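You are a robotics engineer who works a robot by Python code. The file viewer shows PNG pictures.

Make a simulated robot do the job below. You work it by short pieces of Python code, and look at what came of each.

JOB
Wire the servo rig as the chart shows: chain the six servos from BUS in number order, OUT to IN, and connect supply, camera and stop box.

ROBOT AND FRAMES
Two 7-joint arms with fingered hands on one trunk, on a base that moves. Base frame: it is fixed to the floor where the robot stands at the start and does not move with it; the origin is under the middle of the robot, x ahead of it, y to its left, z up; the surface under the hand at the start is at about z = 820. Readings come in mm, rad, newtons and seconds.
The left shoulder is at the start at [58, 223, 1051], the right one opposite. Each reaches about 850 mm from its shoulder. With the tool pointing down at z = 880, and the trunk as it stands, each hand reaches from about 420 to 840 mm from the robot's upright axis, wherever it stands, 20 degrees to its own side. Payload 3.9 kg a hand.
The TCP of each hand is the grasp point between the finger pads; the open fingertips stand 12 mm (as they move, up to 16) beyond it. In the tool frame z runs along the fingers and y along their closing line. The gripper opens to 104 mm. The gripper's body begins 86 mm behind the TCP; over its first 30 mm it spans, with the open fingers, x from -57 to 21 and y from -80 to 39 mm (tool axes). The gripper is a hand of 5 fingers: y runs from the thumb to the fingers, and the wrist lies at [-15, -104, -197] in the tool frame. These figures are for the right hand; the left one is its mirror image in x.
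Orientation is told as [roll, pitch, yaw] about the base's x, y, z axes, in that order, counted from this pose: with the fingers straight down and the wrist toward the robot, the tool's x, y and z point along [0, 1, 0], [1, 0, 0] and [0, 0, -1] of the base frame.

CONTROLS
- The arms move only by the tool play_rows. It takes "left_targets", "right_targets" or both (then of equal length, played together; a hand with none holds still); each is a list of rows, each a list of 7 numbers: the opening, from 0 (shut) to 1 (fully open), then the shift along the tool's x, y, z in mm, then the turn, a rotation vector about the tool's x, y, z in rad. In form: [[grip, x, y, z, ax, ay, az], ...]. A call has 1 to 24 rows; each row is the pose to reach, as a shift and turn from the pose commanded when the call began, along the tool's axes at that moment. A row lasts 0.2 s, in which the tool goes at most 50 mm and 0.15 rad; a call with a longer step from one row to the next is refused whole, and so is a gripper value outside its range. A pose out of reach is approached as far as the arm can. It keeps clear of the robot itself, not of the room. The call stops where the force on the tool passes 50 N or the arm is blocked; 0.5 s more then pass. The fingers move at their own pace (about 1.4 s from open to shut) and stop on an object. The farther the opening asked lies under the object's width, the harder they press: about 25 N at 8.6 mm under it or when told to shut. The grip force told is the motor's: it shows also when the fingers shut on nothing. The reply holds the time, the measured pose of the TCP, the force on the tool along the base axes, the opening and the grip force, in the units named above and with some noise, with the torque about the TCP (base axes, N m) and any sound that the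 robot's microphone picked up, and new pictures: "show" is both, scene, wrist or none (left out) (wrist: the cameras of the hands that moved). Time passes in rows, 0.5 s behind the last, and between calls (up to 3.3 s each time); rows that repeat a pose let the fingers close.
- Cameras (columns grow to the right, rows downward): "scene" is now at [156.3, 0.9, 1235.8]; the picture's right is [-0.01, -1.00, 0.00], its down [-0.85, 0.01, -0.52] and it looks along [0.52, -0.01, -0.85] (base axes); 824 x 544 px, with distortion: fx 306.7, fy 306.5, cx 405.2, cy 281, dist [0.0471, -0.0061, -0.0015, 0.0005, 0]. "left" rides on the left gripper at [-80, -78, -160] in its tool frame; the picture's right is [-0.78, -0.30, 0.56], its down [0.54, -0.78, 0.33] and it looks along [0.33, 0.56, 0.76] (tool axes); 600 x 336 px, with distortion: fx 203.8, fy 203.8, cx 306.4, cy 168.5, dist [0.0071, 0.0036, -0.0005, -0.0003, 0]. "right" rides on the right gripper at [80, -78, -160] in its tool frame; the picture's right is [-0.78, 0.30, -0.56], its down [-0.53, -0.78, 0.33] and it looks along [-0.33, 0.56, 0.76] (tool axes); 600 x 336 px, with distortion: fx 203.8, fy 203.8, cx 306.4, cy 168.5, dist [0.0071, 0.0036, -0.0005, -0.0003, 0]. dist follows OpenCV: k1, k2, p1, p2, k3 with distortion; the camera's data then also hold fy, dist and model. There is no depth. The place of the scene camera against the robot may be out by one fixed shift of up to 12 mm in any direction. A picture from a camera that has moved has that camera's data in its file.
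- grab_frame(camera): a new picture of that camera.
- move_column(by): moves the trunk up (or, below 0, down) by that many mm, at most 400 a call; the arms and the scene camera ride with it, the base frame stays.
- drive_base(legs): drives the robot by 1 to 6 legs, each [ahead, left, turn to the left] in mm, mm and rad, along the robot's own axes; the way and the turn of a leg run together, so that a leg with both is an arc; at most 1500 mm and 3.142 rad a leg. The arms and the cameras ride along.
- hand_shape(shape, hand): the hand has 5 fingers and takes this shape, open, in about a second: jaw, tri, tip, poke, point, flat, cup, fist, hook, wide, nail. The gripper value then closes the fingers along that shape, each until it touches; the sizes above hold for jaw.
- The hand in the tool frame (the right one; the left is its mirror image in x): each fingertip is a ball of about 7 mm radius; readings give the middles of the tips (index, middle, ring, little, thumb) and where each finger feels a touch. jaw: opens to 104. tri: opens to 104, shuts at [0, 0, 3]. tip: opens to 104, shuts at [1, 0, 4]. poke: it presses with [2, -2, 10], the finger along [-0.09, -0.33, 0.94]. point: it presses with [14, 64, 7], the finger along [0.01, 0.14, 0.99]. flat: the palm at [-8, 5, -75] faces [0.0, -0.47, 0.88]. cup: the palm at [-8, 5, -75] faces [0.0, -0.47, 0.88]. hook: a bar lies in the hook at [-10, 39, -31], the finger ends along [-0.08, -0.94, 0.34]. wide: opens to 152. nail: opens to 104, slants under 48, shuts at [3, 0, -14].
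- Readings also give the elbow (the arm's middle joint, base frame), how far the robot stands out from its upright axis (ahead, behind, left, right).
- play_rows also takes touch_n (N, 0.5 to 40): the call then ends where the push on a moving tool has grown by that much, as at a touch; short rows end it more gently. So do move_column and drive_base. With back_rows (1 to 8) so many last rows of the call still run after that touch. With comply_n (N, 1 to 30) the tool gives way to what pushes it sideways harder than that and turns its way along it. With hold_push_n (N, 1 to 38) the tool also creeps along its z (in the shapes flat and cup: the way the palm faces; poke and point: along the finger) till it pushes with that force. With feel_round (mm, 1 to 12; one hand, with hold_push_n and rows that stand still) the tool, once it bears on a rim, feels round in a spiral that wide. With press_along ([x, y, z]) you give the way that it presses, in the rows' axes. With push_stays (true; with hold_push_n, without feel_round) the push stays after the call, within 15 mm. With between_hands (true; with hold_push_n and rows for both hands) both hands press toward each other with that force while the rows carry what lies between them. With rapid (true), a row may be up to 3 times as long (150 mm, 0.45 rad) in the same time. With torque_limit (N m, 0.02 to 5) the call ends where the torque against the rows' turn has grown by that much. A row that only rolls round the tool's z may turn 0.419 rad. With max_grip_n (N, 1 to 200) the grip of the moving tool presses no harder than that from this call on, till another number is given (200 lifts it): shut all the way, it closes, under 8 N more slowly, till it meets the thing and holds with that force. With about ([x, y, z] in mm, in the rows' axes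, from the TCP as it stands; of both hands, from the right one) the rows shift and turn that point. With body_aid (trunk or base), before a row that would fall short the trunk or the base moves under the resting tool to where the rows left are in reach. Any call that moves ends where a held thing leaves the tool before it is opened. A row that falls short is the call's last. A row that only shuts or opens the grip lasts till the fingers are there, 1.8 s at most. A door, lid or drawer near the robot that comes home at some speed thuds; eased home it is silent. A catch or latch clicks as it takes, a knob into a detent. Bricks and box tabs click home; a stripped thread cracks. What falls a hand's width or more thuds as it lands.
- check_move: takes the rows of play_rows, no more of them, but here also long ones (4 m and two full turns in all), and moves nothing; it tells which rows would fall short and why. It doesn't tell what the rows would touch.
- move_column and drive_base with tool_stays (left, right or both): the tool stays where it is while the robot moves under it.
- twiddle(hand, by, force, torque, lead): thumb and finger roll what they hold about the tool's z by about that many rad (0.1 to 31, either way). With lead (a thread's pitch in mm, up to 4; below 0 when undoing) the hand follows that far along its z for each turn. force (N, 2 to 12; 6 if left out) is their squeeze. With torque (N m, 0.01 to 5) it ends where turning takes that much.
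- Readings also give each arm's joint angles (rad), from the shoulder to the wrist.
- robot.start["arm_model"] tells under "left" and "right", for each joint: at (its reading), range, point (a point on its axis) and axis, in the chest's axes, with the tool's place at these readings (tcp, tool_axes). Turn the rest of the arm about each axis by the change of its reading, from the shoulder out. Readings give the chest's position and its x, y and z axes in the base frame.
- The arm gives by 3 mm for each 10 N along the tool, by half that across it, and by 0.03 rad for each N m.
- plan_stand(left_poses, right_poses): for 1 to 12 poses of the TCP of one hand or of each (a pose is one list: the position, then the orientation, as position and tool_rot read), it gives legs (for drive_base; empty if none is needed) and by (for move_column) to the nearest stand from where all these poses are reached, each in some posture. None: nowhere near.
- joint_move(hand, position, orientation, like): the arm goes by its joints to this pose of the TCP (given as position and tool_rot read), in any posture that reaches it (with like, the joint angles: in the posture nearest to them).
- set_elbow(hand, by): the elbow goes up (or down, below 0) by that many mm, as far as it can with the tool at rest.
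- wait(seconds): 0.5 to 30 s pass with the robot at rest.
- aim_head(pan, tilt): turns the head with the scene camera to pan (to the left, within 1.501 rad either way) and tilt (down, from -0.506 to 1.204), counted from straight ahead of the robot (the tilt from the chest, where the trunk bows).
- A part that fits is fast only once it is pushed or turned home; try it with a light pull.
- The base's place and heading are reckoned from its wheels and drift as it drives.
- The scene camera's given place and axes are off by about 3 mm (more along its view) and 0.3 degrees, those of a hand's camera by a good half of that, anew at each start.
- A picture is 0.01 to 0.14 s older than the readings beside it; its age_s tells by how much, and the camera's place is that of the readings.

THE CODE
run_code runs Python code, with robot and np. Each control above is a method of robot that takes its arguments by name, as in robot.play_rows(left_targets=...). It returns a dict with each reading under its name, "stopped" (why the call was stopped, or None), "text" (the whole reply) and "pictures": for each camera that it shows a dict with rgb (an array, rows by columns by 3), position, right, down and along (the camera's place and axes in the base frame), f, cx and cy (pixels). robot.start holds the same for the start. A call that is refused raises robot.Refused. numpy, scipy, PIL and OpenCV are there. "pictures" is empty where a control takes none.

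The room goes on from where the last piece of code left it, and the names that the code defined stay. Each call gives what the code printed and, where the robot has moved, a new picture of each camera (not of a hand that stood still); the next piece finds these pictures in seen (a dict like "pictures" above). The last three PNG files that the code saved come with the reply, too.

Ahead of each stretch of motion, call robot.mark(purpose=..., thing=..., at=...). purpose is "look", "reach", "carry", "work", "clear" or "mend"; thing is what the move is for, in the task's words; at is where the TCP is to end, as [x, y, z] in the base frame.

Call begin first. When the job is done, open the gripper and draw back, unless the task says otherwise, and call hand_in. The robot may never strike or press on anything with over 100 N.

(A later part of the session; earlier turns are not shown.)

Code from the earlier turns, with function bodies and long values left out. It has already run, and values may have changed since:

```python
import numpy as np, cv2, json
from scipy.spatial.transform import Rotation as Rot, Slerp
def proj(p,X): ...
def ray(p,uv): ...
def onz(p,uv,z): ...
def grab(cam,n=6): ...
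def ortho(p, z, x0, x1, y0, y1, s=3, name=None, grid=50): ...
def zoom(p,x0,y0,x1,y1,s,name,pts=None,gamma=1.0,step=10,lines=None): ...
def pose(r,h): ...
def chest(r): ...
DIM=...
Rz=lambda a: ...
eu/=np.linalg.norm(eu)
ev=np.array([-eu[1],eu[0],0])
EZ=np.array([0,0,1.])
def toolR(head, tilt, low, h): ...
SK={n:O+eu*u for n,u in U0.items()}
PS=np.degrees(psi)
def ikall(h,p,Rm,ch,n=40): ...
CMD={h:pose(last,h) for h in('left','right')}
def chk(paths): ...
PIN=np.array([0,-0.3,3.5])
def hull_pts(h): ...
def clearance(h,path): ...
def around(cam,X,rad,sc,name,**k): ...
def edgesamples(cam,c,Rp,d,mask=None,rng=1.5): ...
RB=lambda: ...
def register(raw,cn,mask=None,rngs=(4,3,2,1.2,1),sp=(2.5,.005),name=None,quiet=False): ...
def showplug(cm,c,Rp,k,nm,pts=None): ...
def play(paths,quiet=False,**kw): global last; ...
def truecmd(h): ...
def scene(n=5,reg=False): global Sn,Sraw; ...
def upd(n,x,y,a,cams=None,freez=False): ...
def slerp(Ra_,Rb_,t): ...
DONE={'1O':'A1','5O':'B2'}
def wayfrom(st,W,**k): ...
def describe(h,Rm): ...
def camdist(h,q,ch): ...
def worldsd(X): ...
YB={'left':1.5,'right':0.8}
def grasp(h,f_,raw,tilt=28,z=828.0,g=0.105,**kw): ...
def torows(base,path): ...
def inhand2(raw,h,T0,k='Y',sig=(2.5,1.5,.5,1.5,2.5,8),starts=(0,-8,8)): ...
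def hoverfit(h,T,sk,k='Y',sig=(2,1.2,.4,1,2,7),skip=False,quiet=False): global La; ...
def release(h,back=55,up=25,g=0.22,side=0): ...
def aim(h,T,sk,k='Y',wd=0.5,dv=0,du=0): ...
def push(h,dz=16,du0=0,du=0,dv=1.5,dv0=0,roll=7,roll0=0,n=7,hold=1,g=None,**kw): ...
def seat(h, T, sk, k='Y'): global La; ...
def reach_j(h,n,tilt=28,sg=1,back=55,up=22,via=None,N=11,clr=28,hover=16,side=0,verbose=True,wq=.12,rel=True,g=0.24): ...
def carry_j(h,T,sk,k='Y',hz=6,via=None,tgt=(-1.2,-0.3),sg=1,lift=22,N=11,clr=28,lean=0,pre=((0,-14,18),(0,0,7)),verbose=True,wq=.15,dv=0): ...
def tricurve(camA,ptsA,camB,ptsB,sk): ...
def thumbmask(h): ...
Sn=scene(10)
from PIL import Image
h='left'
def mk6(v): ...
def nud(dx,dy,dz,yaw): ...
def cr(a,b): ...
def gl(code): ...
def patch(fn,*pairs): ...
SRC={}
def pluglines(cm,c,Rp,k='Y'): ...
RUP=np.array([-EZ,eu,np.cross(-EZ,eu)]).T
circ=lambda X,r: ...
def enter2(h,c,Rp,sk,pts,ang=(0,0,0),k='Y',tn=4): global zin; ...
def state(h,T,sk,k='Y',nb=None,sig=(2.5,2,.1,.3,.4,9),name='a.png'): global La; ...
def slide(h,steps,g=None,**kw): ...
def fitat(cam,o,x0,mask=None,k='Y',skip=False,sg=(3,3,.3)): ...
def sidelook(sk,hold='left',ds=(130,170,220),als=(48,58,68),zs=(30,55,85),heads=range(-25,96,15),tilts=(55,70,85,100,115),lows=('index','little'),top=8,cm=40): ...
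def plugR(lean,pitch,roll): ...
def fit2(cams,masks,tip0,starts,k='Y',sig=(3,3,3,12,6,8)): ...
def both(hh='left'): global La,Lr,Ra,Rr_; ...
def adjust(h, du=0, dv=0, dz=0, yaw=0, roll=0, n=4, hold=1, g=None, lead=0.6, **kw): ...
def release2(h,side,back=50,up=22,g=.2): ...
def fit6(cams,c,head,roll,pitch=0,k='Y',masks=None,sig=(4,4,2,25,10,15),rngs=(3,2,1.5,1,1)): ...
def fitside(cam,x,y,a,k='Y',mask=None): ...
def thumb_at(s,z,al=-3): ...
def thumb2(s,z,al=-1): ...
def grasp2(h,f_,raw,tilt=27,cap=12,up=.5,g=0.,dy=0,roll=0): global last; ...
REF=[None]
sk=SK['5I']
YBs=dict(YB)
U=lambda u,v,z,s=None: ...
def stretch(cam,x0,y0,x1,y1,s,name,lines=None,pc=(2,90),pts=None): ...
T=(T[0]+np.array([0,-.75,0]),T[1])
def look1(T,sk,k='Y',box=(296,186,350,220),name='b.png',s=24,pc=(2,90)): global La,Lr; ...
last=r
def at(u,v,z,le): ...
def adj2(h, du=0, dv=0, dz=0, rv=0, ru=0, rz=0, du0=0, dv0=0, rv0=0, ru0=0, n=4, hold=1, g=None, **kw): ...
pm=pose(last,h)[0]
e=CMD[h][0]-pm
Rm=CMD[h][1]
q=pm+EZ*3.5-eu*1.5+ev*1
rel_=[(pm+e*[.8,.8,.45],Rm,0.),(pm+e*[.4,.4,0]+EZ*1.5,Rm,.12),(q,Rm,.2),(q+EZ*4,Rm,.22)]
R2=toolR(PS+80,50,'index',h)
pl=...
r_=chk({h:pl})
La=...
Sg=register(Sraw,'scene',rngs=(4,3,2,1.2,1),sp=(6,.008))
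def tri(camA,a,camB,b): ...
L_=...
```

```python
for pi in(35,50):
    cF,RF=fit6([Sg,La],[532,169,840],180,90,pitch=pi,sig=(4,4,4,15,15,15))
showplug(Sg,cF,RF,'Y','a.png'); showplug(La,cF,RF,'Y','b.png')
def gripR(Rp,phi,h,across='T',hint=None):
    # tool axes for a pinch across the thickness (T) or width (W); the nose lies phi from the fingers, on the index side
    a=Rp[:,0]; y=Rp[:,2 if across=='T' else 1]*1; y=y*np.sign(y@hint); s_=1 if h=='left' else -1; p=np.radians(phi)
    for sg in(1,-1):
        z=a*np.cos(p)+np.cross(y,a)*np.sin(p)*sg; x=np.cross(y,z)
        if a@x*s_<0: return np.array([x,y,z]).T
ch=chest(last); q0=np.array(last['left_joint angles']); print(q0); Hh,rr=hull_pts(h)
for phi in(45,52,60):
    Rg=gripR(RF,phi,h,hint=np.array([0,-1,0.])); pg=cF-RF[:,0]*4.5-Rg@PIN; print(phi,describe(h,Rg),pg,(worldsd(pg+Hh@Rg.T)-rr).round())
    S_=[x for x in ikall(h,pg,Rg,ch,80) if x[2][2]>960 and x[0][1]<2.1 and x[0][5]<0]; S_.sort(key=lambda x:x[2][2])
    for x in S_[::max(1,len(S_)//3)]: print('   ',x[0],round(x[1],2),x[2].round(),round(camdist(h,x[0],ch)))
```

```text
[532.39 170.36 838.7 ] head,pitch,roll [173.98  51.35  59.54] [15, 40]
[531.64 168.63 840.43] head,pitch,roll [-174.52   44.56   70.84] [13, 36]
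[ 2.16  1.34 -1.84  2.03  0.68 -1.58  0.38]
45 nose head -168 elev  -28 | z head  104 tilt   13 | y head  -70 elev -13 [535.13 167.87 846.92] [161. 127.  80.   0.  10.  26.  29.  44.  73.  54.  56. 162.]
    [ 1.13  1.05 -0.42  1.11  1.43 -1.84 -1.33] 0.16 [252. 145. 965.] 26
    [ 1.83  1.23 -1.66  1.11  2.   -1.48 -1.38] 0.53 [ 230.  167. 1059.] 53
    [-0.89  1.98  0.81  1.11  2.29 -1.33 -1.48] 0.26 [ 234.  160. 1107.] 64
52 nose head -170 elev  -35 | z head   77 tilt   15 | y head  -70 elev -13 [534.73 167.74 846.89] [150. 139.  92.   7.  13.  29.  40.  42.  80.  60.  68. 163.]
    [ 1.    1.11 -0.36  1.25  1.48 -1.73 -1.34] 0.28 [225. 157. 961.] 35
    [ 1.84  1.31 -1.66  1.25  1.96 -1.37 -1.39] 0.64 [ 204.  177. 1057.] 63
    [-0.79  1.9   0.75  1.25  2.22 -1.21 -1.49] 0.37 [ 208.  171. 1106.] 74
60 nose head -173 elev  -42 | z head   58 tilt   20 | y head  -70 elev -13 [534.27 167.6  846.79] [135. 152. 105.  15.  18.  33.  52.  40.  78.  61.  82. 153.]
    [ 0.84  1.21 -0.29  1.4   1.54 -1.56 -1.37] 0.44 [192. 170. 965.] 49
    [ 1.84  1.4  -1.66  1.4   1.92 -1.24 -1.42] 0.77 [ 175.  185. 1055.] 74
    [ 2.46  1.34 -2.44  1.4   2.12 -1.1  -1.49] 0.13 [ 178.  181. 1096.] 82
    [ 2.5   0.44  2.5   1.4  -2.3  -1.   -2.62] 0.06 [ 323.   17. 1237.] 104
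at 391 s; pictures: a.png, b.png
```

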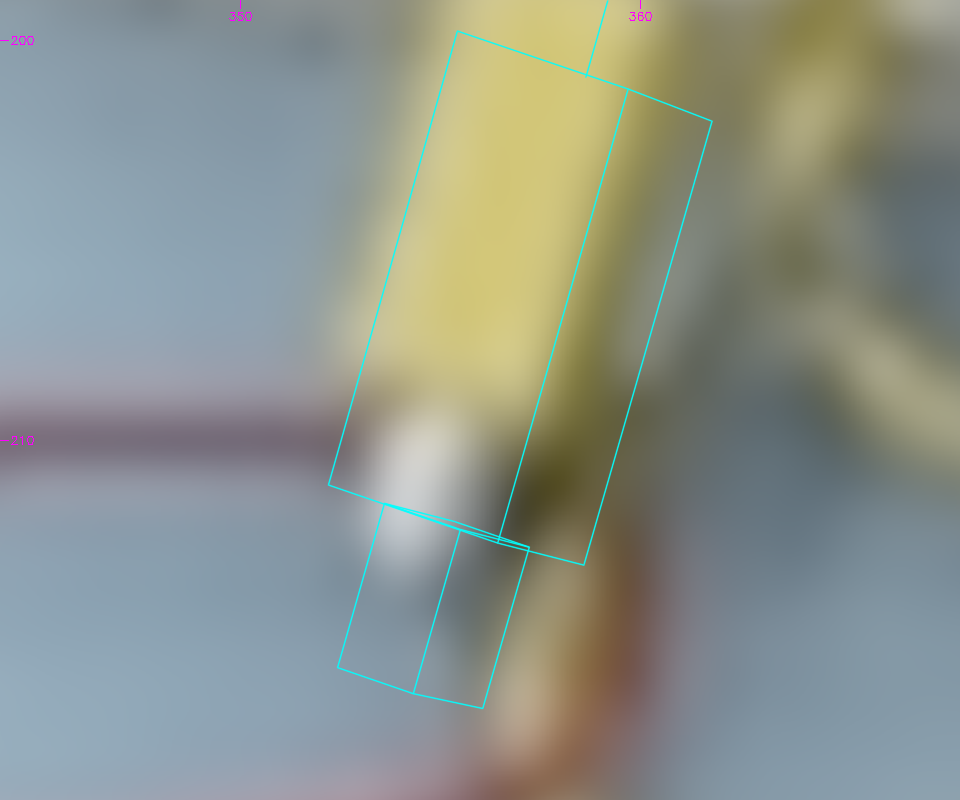

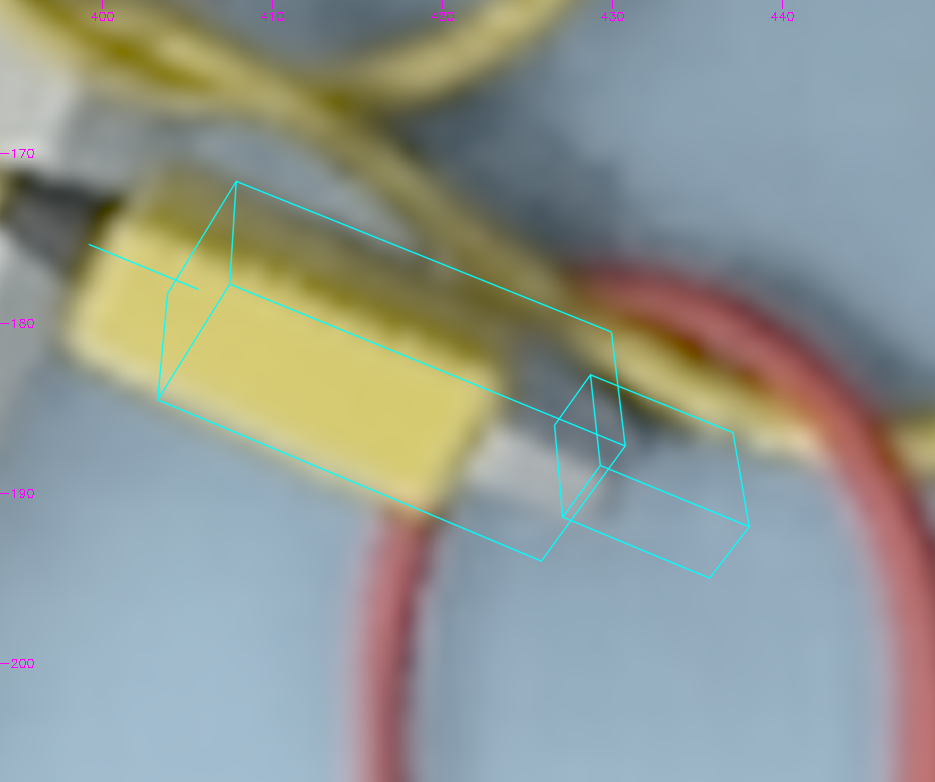

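```python
def fit6m(cams,starts,k='Y',masks=None,sig=(4,4,4,15,15,15),rngs=(3,2,1.5,1,1)):
    best=None; masks=masks or [None]*len(cams)
    for c0_,he,pi,ro in starts:
        try: c,Rp=fit6(cams,c0_,he,ro,pitch=pi,k=k,masks=masks,sig=sig,rngs=rngs)
        except Exception as e: continue
        sc=sum(q[4] for cm,m in zip(cams,masks) for q in edgesamples(cm,c,Rp,DIM[k],m,.6))
        if best is None or sc>best[0]: best=(sc,c,Rp)
    return best[1:]
cF,RF=fit6m([Sg,La],[((535.5,170,845),180,50,ro) for ro in(70,90)]+[((537,171,843),185,42,80),((535,170,846),178,58,80)])
showplug(Sg,cF,RF,'Y','a.png'); showplug(La,cF,RF,'Y','b.png'); print(RF)
```

```text
[537.02 170.98 843.04] head,pitch,roll [-168.38   36.12   71.78] [17, 58]
[537.11 171.04 843.07] head,pitch,roll [-168.9   36.8   71.4] [17, 61]
[536.77 171.26 842.41] head,pitch,roll [-164.88   32.75   73.93] [19, 59]
[537.52 171.21 843.31] head,pitch,roll [-172.3    39.77   69.19] [19, 57]
[[-0.79 -0.5  -0.37]
 [-0.15 -0.42  0.89]
 [-0.6   0.76  0.26]]
at 391 s; pictures: a.png, b.png
```

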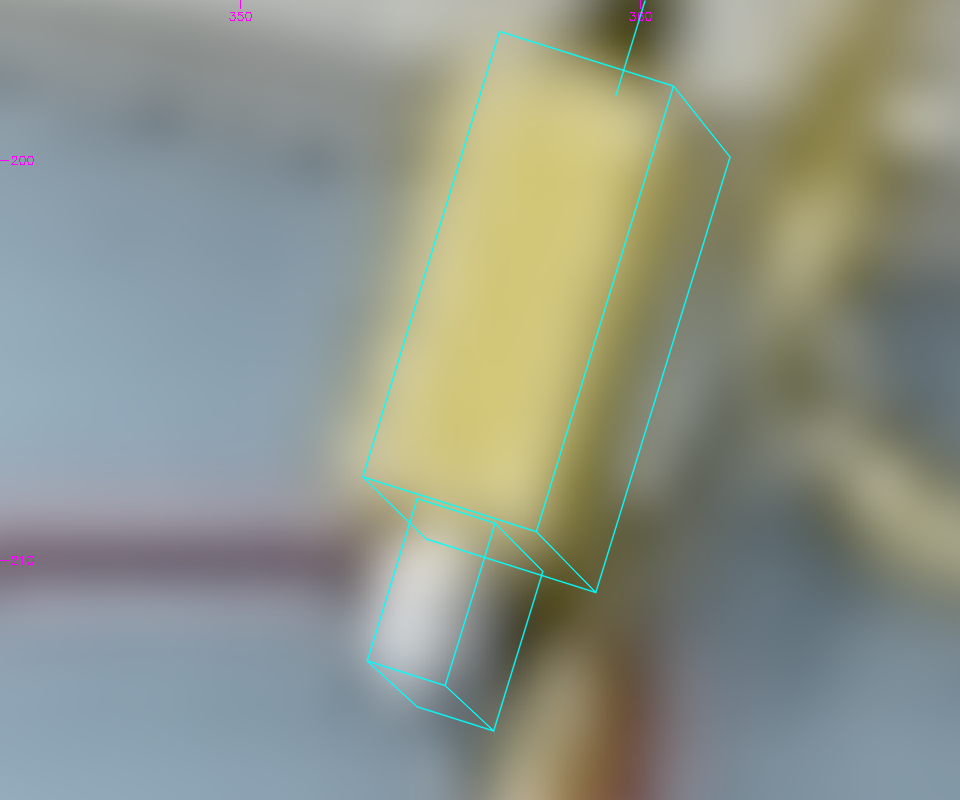

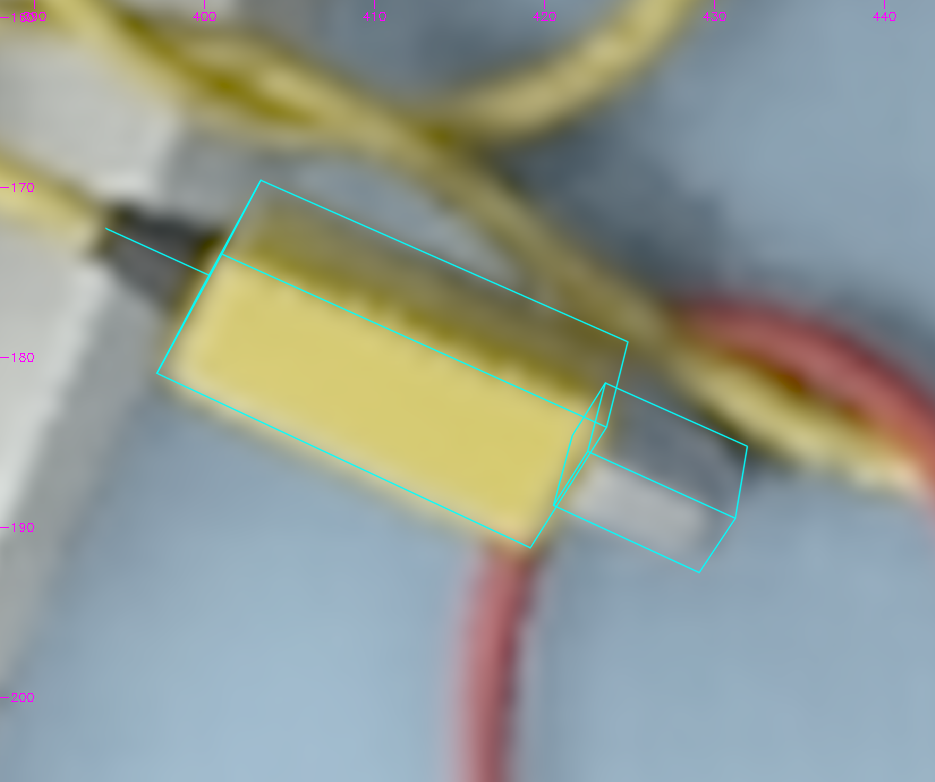

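```python
RF=RF@Rot.from_rotvec([np.radians(6),0,0]).as_matrix()
def chsh(dx=0,dy=0,dz=0,dth=0):
    c,C=chest(last); b=np.r_[last['robot x, y, heading'][:2],0]; B=Rz(np.radians(dth)); return b+B@(c-b)+[dx,dy,dz],B@C
def bq(h,p,Rm,ch,sg,ez=1060):
    S_=[x for x in ikall(h,p,Rm,ch,80) if x[2][2]>950 and x[0][1]<2.1 and (sg==0 or x[0][5]*sg>0)]
    if not S_: return 'none'
    x=max(S_,key=lambda s:min(s[1],.45)-.002*abs(s[2][2]-ez)); return '%s m%.2f ez%d cd%d'%(np.round(x[0],2),x[1],x[2][2],camdist(h,x[0],ch))
for dy in(0,100,200):
    ch2=chsh(-24*dy/100*0,dy); print('dy',dy)
    for phi in(50,58,66):
        Rg=gripR(RF,phi,h,hint=np.array([0,-1,0.])); pg=cF-RF[:,0]*4.5-Rg@PIN
        print('  ',phi,bq(h,pg,Rg,ch2,-1),(worldsd(pg+Hh@Rg.T)-rr)[3:6].round(),'| 5I',bq(h,SK['5I']+EZ*19,toolR(PS+90,phi,'index',h),ch2,-1))
```

```text
dy 0
   50 [ 1.85  1.15 -1.72  0.94  2.11 -1.55 -1.46] m0.46 ez1062 cd45 [ 1.  3. 18.] | 5I [ 1.84  1.04 -1.79  1.52  0.59 -1.45  0.55] m0.56 ez1062 cd106
   58 [ 1.88  1.26 -1.72  1.13  2.07 -1.41 -1.46] m0.60 ez1061 cd58 [ 8.  6. 22.] | 5I [ 1.84  0.99 -1.85  1.52  0.5  -1.51  0.55] m0.50 ez1061 cd106
   66 [ 1.89  1.36 -1.72  1.28  2.03 -1.28 -1.48] m0.73 ez1058 cd69 [15. 11. 26.] | 5I [ 1.83  0.95 -1.92  1.51  0.41 -1.57  0.55] m0.44 ez1059 cd106
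dy 100
   50 [ 1.83  1.2  -1.66  1.33  2.05 -1.4  -1.13] m0.60 ez1059 cd67 [ 1.  3. 18.] | 5I [ 2.06  0.82 -2.11  1.62  0.77 -1.56  0.82] m0.45 ez1112 cd106
   58 [ 1.84  1.28 -1.66  1.48  1.98 -1.28 -1.14] m0.72 ez1058 cd75 [ 8.  6. 22.] | 5I [ 2.05  0.75 -2.18  1.6   0.73 -1.62  0.82] m0.39 ez1113 cd106
   66 [ 1.89  1.35 -1.72  1.61  1.92 -1.15 -1.16] m0.84 ez1059 cd83 [15. 11. 26.] | 5I [ 2.03  0.68 -2.24  1.58  0.69 -1.68  0.81] m0.32 ez1112 cd106
dy 200
   50 [ 1.83  1.13 -1.66  1.57  1.99 -1.27 -0.85] m0.73 ez1061 cd87 [ 1.  3. 18.] | 5I [ 2.1   0.57 -2.18  1.63  0.94 -1.65  1.  ] m0.35 ez1138 cd106
   58 [ 1.84  1.19 -1.66  1.7   1.88 -1.18 -0.83] m0.82 ez1060 cd92 [ 8.  6. 22.] | 5I [ 2.09  0.49 -2.24  1.59  0.93 -1.71  0.98] m0.30 ez1138 cd106
   66 [ 1.84  1.25 -1.66  1.82  1.77 -1.08 -0.82] m0.69 ez1059 cd96 [15. 11. 26.] | 5I [ 2.07  0.41 -2.31  1.55  0.91 -1.76  0.96] m0.25 ez1135 cd106
at 391 s; pictures: none, as the robot has not moved
```

```python
P6={}
P6['E1']=fit6m([Sg,La],[((517,77,830),-162,12,ro) for ro in(0,20,-20)]); showplug(La,*P6['E1'],'Y','a.png')
P6['D1']=fit6m([Sg,La],[((555,42,828),he,pi,ro) for ro in(0,20,-20) for he,pi in((35,0),(35,12))]); showplug(La,*P6['D1'],'Y','b.png')
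zoom(La,440,0,600,100,9,'c.png',gamma=.6)
for n,px,he in(('C1',(296.5,202.5),60),('C2',(307,201.5),25)):
    X=onz(Sg,px,828)[0]; upd(n,X[0],X[1],he,cams=[Sg,La])
```

```text
[519.24  78.45 828.02] head,pitch,roll [-164.29    8.53   -0.05] [24, 148]
[519.25  78.47 827.99] head,pitch,roll [-164.24    8.44   -0.04] [24, 147]
[518.21  79.41 829.88] head,pitch,roll [-159.1    10.29  -23.27] [17, 76]
[556.69  42.1  826.42] head,pitch,roll [27.11 -4.01  2.71] [21, 151]
[556.68  42.1  826.44] head,pitch,roll [27.12 -3.53  2.66] [20, 149]
[556.64  42.05 826.54] head,pitch,roll [27.12 -3.96  2.45] [21, 149]
[556.65  42.08 826.6 ] head,pitch,roll [27.36  1.14  2.77] [16, 146]
[556.62  42.06 826.54] head,pitch,roll [27.19 -3.89  2.61] [21, 151]
[556.57  42.06 826.79] head,pitch,roll [28.12  1.13  2.27] [17, 140]
C1 [476.53 318.84 826.    68.06] 21.0
C2 [491.5  301.73 826.    25.93] 16.8
at 391 s; pictures: a.png, b.png, c.png
```

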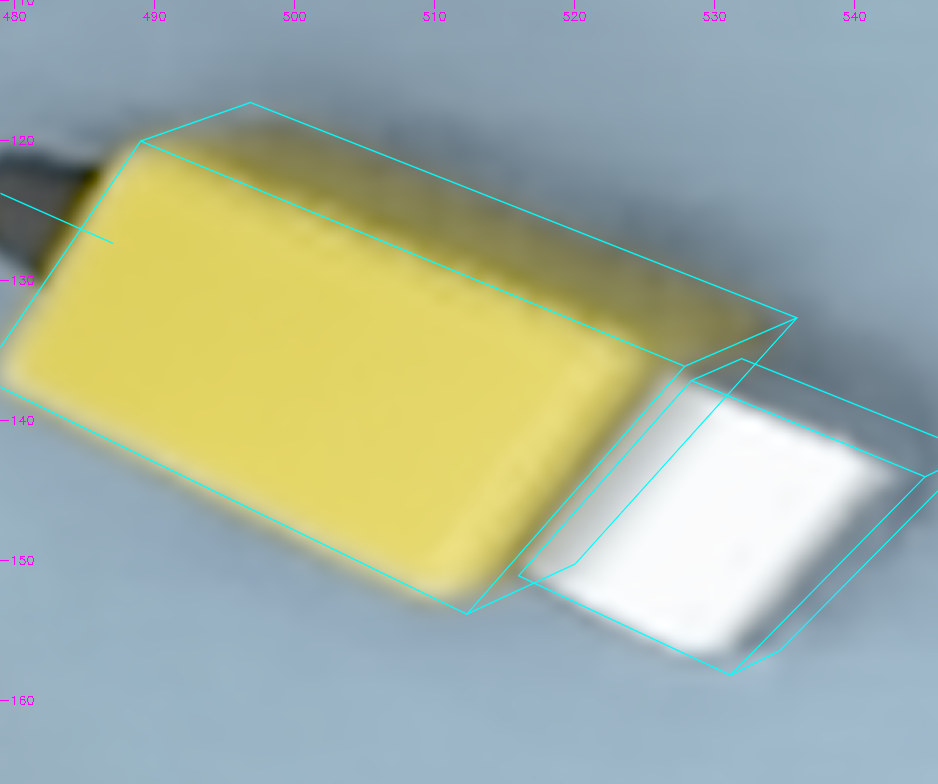

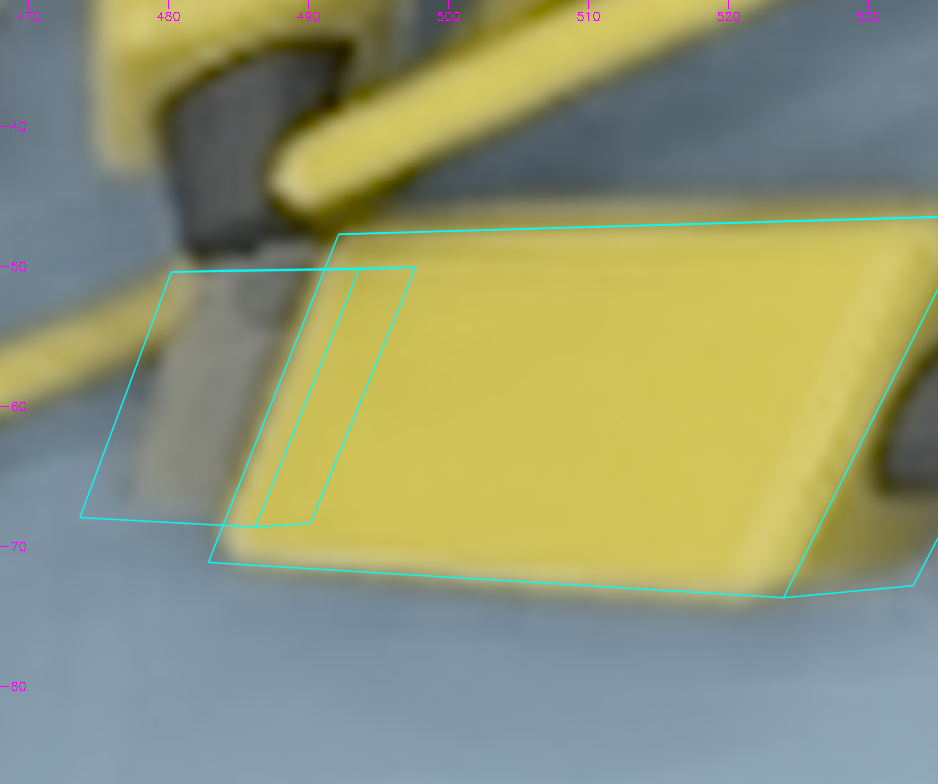

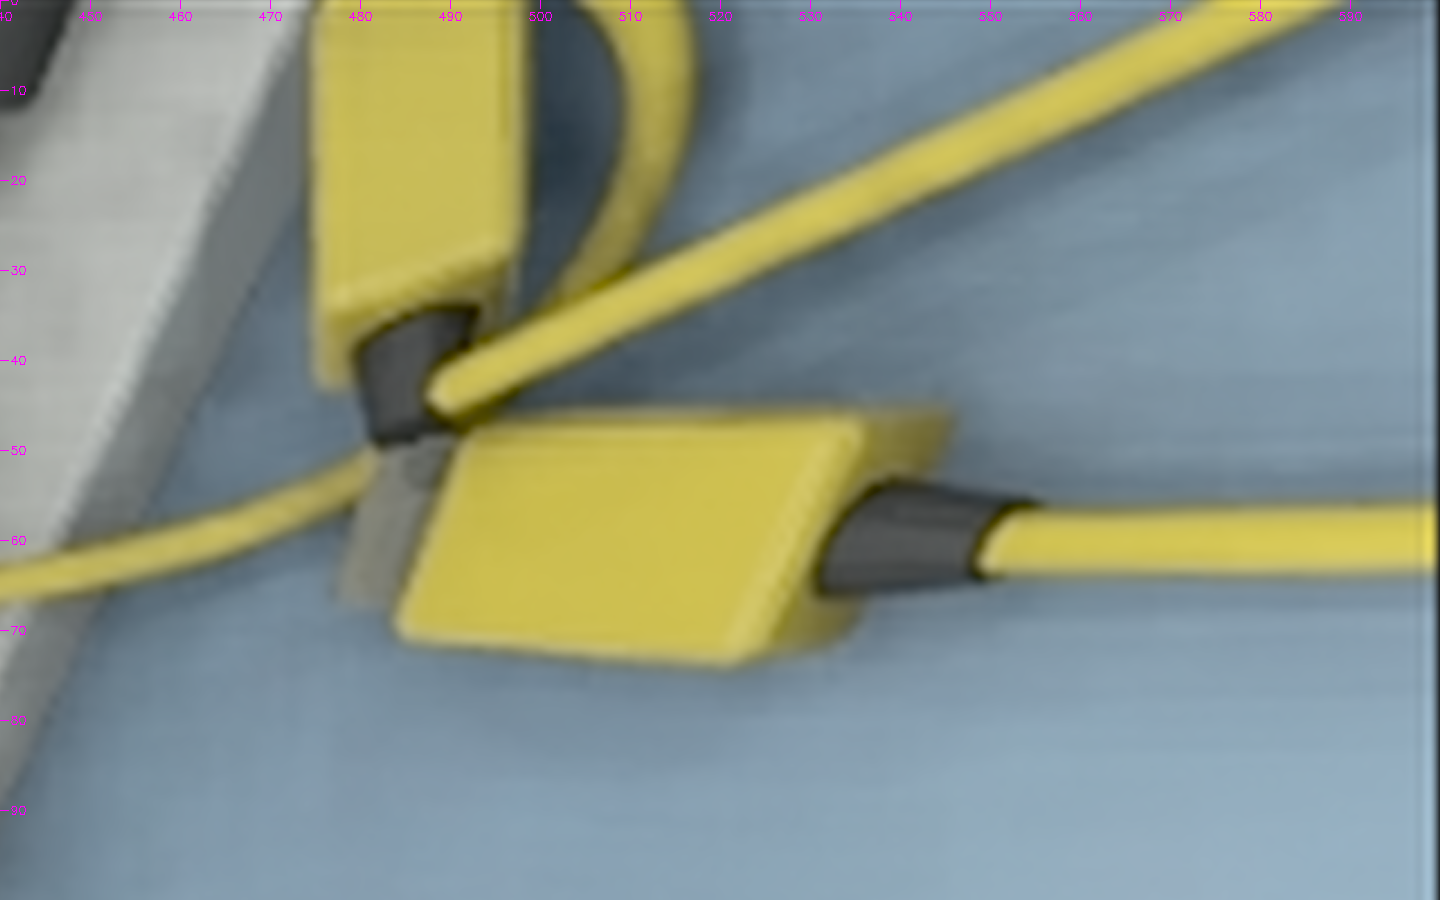

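```python
import inspect, time
names=['scene','ortho','zoom','around','register','rigoff','shiftrig','bq','chsh','camdist','gripR','toolR','U','grasp2','carry_j','reach_j']
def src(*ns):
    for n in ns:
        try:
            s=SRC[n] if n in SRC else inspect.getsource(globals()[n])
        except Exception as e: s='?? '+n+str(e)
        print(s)
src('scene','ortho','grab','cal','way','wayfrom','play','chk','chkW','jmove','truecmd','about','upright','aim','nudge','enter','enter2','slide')
```

```text
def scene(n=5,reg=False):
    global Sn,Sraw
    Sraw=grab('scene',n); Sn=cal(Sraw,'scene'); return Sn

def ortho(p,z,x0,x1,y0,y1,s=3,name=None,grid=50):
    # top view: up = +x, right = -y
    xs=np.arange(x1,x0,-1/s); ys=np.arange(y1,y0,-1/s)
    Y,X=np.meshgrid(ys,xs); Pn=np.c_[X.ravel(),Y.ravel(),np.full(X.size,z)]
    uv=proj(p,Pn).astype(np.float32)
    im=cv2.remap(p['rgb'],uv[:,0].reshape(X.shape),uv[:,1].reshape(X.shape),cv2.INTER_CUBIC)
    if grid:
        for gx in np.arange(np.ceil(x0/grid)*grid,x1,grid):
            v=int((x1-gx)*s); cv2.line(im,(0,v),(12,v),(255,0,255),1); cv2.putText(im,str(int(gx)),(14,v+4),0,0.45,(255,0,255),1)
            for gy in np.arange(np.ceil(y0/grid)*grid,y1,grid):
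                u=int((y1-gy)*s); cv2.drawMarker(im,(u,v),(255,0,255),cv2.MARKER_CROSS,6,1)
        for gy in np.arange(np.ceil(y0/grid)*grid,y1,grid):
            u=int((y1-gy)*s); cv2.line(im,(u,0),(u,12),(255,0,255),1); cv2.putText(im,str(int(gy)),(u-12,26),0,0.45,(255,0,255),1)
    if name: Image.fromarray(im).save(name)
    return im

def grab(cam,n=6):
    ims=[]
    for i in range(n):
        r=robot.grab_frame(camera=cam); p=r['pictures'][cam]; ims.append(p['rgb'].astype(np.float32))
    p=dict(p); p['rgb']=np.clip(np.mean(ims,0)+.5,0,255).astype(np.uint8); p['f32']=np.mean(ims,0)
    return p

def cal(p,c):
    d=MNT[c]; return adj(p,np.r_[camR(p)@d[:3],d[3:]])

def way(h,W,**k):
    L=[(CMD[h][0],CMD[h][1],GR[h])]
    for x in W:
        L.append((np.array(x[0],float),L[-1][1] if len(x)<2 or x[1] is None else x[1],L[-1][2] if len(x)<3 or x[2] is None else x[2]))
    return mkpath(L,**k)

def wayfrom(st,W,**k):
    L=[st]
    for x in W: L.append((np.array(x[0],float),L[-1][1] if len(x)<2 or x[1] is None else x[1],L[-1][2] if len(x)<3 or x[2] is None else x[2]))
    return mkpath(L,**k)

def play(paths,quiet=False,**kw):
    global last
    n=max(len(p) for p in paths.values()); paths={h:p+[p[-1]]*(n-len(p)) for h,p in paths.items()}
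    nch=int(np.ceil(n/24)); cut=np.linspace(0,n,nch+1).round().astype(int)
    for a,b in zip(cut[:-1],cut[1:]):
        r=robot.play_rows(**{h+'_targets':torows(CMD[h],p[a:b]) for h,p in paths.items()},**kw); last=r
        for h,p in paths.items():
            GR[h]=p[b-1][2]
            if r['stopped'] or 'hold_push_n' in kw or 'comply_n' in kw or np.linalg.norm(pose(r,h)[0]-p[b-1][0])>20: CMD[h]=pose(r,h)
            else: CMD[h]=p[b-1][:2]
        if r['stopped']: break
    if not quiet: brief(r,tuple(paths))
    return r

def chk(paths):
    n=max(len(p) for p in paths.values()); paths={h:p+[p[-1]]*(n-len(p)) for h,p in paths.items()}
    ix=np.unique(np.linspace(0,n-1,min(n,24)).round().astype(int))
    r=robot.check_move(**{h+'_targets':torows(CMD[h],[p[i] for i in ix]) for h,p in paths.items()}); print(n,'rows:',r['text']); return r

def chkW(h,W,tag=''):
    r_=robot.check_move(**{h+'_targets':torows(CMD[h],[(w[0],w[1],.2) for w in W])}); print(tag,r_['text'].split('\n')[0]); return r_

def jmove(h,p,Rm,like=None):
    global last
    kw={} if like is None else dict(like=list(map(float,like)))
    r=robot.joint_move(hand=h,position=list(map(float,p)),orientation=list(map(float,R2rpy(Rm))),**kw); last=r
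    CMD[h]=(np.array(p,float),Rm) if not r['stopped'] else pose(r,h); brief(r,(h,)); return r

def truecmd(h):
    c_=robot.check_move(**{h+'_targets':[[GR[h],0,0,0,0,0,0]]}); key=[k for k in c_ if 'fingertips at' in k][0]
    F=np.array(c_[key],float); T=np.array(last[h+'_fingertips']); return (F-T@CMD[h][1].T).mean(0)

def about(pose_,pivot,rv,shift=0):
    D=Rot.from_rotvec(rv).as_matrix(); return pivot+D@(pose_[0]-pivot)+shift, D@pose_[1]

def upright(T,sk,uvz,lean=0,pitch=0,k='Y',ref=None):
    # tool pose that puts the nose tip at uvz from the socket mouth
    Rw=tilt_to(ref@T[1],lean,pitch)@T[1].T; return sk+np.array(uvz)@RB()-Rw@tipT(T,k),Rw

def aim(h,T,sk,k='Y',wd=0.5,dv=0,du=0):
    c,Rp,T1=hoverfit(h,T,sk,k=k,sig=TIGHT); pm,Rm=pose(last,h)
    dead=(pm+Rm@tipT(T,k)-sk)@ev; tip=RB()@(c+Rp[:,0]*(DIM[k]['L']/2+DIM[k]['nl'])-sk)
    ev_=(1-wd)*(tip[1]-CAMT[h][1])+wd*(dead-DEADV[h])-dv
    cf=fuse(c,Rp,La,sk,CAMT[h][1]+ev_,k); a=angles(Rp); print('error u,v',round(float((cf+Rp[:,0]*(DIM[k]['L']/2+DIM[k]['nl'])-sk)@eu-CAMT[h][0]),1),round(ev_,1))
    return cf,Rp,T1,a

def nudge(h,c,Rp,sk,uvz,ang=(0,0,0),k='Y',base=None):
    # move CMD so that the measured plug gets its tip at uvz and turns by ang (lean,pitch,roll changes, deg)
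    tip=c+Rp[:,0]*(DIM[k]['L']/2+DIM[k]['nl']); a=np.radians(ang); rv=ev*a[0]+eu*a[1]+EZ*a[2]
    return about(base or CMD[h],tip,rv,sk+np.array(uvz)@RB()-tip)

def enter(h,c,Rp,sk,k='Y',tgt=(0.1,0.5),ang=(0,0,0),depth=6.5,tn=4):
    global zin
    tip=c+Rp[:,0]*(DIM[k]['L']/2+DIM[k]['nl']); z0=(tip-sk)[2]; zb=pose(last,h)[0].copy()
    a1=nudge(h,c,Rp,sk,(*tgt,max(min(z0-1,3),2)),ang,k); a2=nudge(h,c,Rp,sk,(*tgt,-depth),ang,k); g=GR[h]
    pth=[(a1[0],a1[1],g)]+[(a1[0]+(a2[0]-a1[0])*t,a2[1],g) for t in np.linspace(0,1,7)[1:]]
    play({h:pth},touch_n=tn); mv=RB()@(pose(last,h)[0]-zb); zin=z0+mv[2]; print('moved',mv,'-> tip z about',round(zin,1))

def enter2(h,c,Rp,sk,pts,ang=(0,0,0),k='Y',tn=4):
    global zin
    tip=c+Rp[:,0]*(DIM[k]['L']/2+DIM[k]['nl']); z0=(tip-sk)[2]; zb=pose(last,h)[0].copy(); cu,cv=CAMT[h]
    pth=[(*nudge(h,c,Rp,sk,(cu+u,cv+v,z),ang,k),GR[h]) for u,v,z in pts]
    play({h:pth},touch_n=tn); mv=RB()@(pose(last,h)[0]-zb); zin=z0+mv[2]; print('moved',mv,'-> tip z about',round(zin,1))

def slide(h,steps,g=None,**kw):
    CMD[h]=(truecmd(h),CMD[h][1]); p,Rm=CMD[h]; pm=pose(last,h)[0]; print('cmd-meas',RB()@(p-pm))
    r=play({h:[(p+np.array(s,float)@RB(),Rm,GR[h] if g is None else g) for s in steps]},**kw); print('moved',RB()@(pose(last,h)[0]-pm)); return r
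at 391 s; pictures: none, as the robot has not moved
```

```python
scene(8)
Image.fromarray(Sn['rgb']).resize((1648,1088),Image.LANCZOS).save('a.png')
ortho(Sn,826,330,860,-420,520,s=1.8,name='b.png')
Lr=grab('left',6); Image.fromarray(Lr['rgb']).resize((1500,840),Image.LANCZOS).save('c.png')
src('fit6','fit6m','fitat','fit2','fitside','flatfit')
print(last['robot x, y, heading'],chest(last)[0])
```

```text
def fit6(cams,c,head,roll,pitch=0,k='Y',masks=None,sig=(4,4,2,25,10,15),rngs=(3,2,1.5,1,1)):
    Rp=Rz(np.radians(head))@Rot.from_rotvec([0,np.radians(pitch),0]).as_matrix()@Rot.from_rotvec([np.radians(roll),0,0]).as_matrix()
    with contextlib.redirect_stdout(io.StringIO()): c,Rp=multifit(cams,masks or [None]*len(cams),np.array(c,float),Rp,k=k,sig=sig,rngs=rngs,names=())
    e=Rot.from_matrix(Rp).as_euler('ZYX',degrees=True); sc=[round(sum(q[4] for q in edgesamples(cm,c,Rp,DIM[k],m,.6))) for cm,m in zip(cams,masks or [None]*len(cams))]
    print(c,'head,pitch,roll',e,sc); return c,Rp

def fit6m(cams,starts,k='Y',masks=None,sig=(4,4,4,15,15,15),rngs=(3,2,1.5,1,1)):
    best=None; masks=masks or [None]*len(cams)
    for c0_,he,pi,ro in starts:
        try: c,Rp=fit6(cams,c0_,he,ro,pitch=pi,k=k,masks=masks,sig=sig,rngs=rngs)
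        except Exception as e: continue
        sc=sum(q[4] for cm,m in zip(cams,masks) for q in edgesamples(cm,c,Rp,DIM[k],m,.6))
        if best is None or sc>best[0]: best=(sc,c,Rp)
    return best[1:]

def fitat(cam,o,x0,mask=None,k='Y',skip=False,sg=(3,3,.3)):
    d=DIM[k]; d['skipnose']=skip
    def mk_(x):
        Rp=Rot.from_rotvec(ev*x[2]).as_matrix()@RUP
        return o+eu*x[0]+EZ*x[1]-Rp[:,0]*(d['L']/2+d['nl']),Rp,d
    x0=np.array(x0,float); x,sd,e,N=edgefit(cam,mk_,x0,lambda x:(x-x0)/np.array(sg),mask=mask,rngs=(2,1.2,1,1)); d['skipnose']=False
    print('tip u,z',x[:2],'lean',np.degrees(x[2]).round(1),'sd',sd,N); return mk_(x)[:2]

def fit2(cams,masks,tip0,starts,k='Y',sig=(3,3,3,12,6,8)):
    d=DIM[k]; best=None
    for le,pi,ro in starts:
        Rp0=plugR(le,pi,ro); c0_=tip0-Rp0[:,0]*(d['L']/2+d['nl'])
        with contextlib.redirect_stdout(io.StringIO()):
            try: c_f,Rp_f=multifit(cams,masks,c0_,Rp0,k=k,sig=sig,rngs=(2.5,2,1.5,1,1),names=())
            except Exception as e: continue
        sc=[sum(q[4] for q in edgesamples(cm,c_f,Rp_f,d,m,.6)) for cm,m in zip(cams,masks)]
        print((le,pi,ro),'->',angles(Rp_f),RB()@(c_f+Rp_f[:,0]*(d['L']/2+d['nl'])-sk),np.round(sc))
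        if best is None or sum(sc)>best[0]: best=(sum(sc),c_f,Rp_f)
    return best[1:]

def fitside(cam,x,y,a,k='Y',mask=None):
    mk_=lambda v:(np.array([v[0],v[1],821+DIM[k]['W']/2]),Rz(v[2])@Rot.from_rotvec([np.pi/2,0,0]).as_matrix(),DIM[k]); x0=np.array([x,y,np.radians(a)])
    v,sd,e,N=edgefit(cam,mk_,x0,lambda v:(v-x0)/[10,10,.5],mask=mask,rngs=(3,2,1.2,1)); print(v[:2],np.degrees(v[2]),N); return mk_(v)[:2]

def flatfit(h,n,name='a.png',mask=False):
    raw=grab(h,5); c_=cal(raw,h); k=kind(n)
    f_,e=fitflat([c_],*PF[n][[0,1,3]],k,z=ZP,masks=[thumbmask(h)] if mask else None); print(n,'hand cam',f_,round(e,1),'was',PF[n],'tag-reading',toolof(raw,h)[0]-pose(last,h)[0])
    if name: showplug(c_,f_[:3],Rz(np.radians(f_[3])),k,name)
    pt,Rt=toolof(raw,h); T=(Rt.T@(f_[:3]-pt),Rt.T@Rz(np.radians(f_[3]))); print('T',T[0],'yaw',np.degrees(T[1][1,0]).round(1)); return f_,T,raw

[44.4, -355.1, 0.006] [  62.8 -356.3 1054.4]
at 391 s; pictures: a.png, b.png, c.png
```

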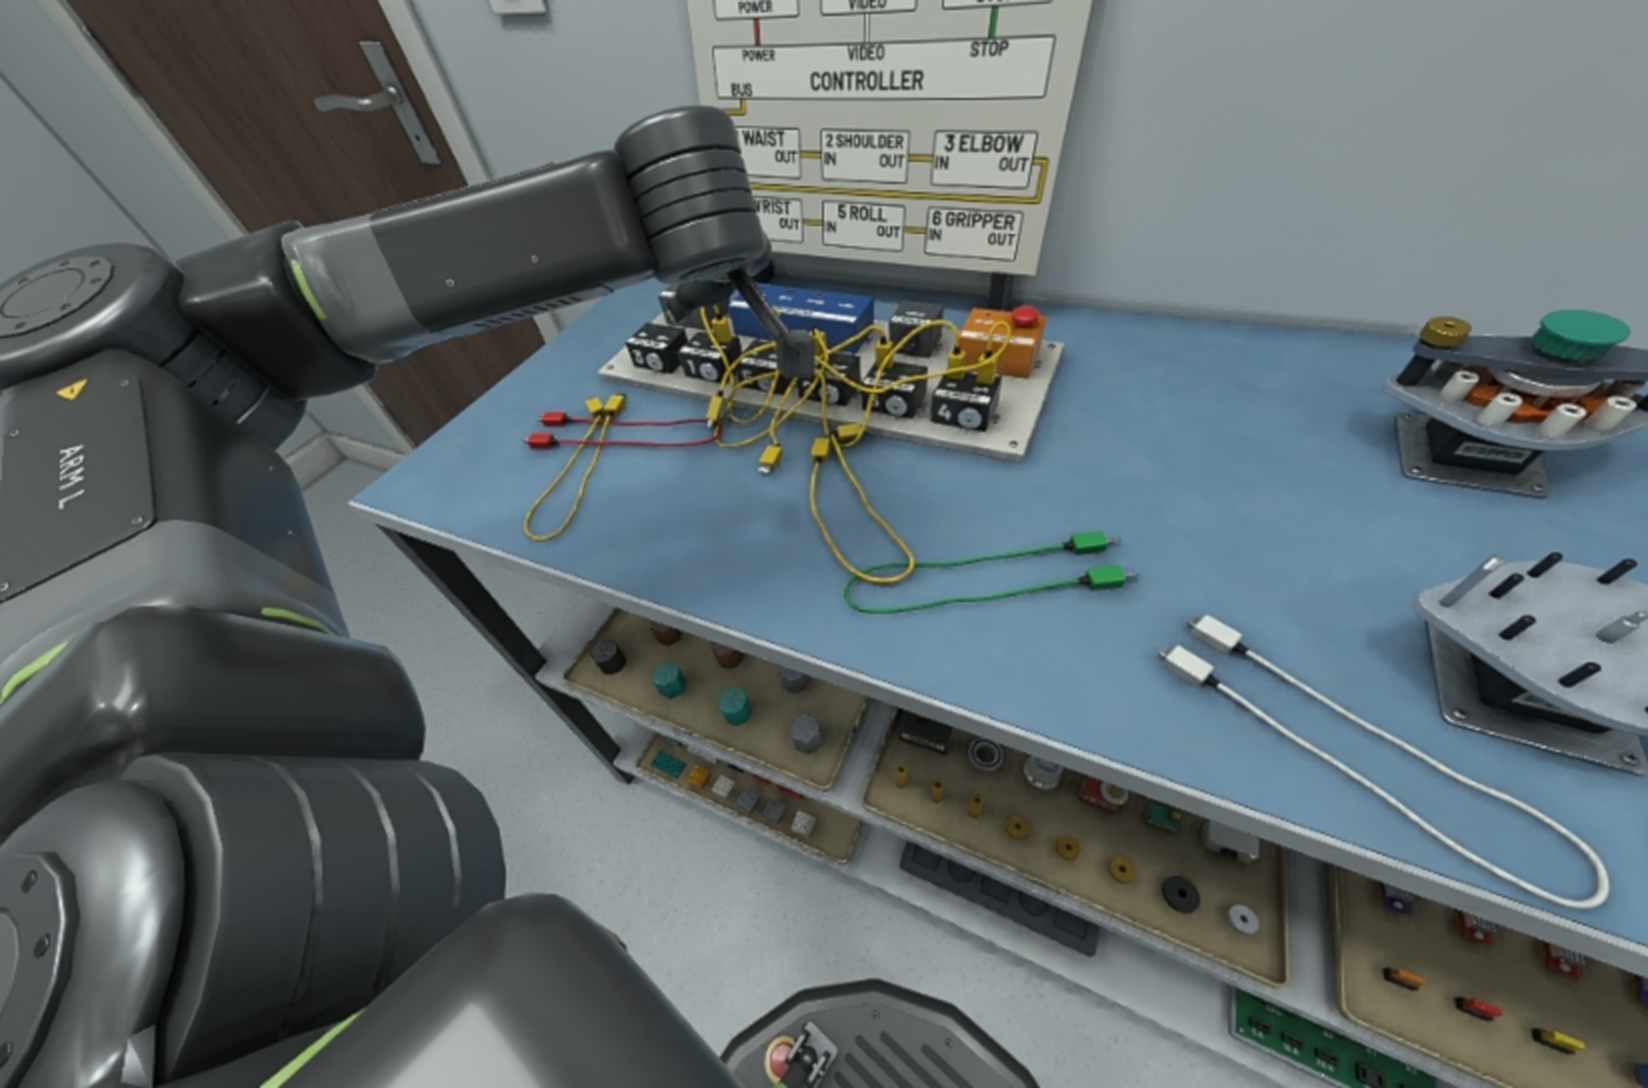

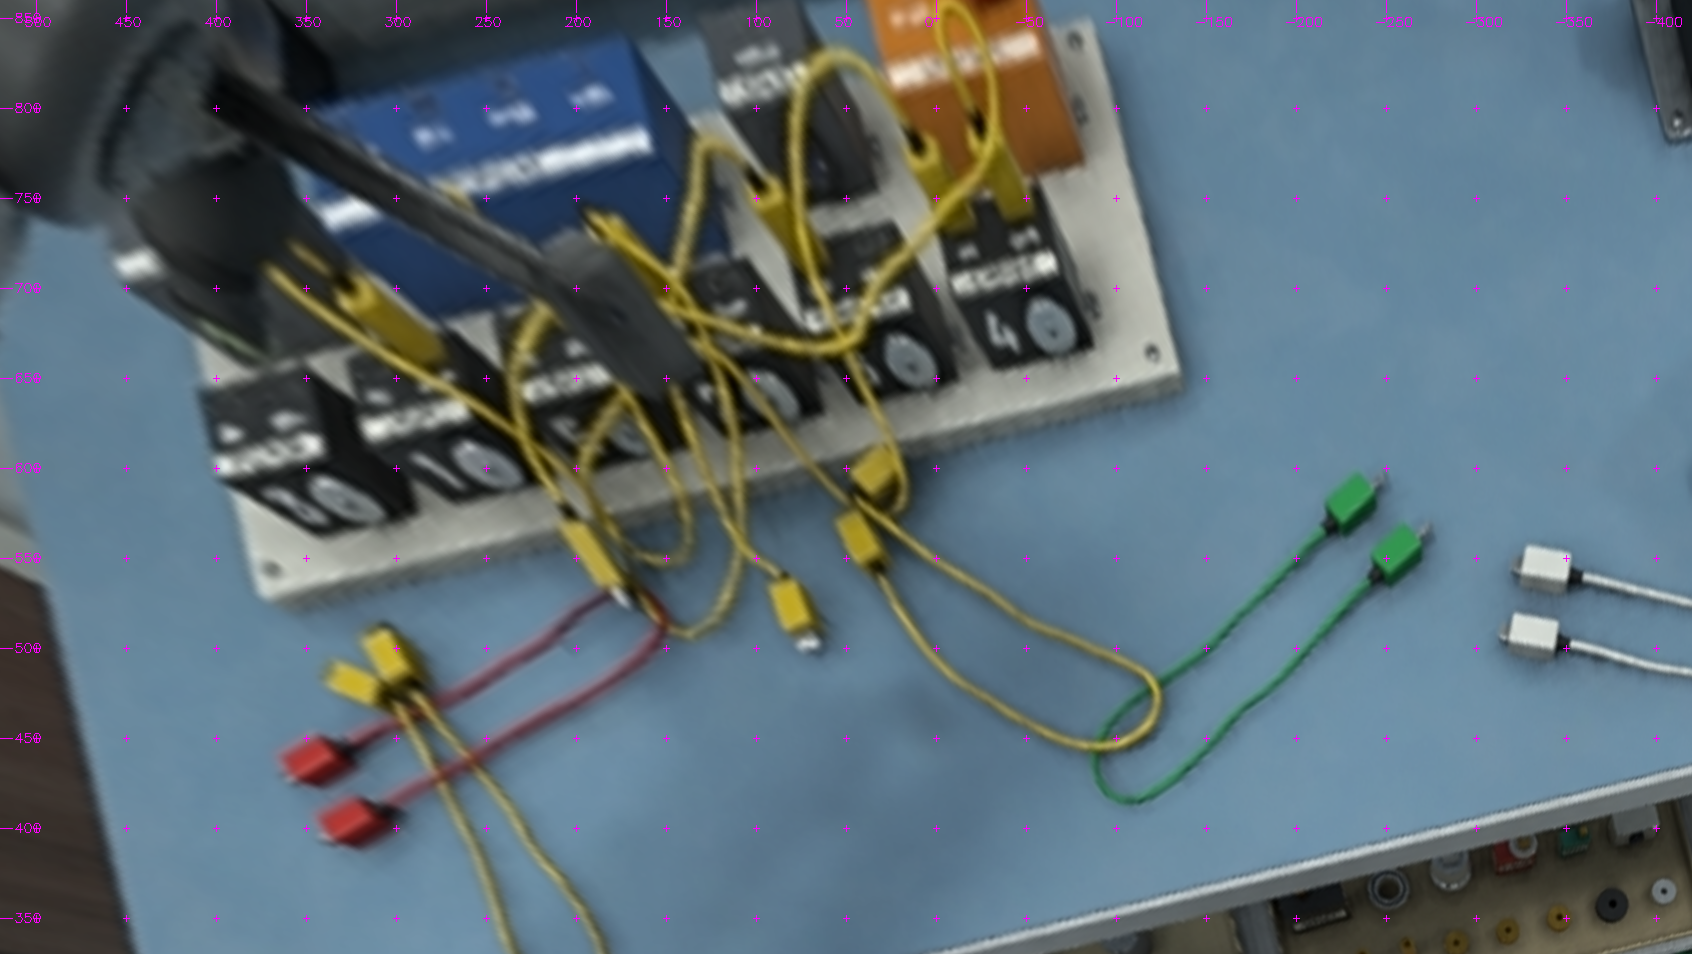

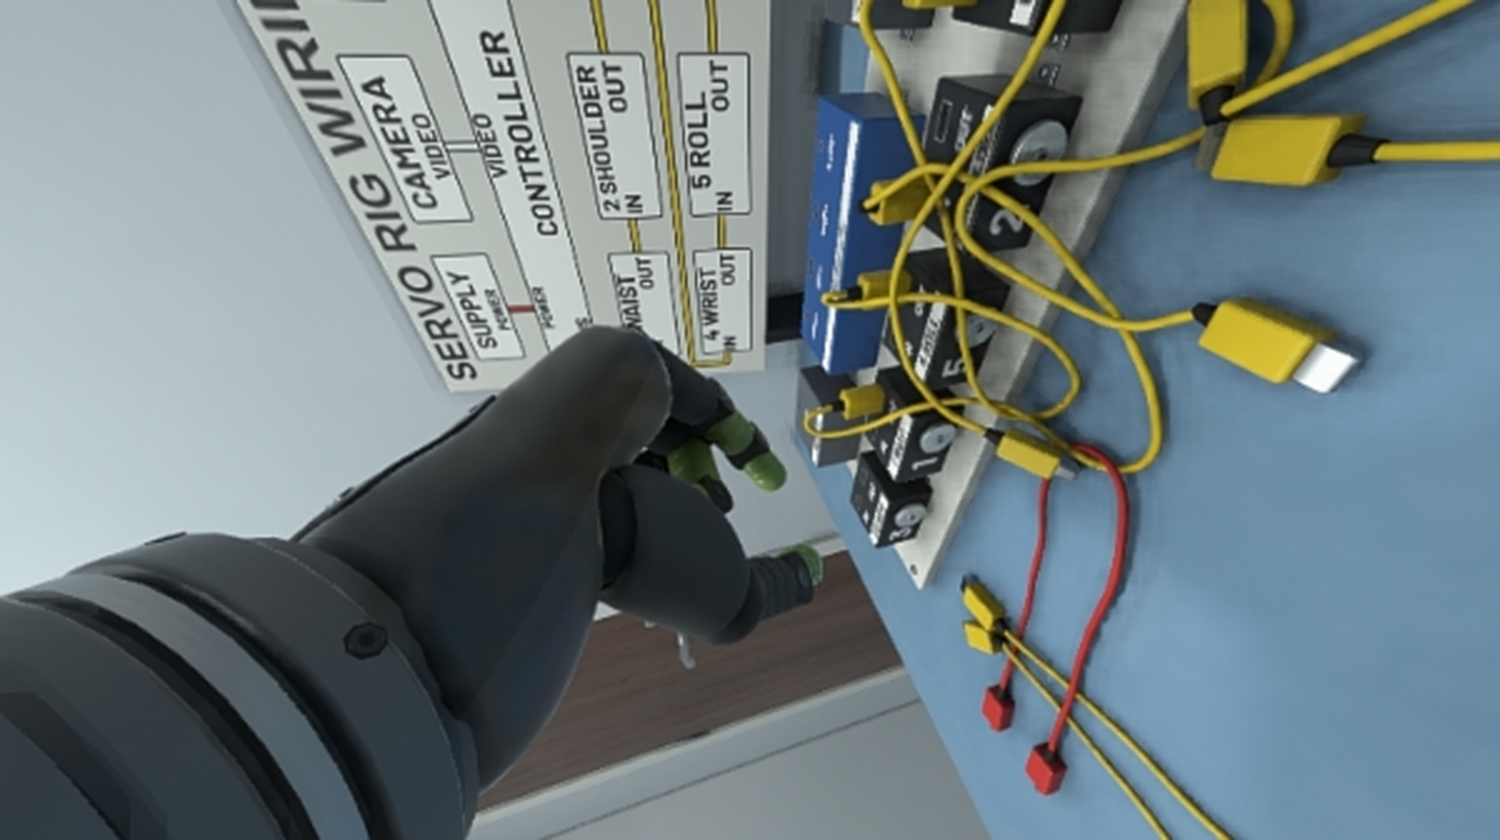

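```python
La=register(Lr,'left',sp=(2,.004)); Sr=register(Sraw,'scene')
print(cF,Rot.from_matrix(RF).as_euler('ZYX',degrees=True))
around(La,np.array([575,35,830.]),50,9,'a.png',gamma=.8)
around(Sr,np.array([575,35,830.]),30,15,'b.png',gamma=.8)
showplug(La,cF,RF,'Y','c.png')
print(La['position'],Sr['position'])
```

```text
register left N 272 med 0.119 shift(u,v,z) [ 1.09 -0.09 -0.56] turn mrad [ 0.34 -1.02  0.43]
register scene N 205 med 0.105 shift(u,v,z) [-0.83  0.12  0.41] turn mrad [0.97 0.46 2.13]
[537.11 171.04 843.07] [-168.9   36.8   77.4]
[ 464.17  -24.43 1011.99] [ 188.08 -298.14 1239.08]
at 391 s; pictures: a.png, b.png, c.png
```

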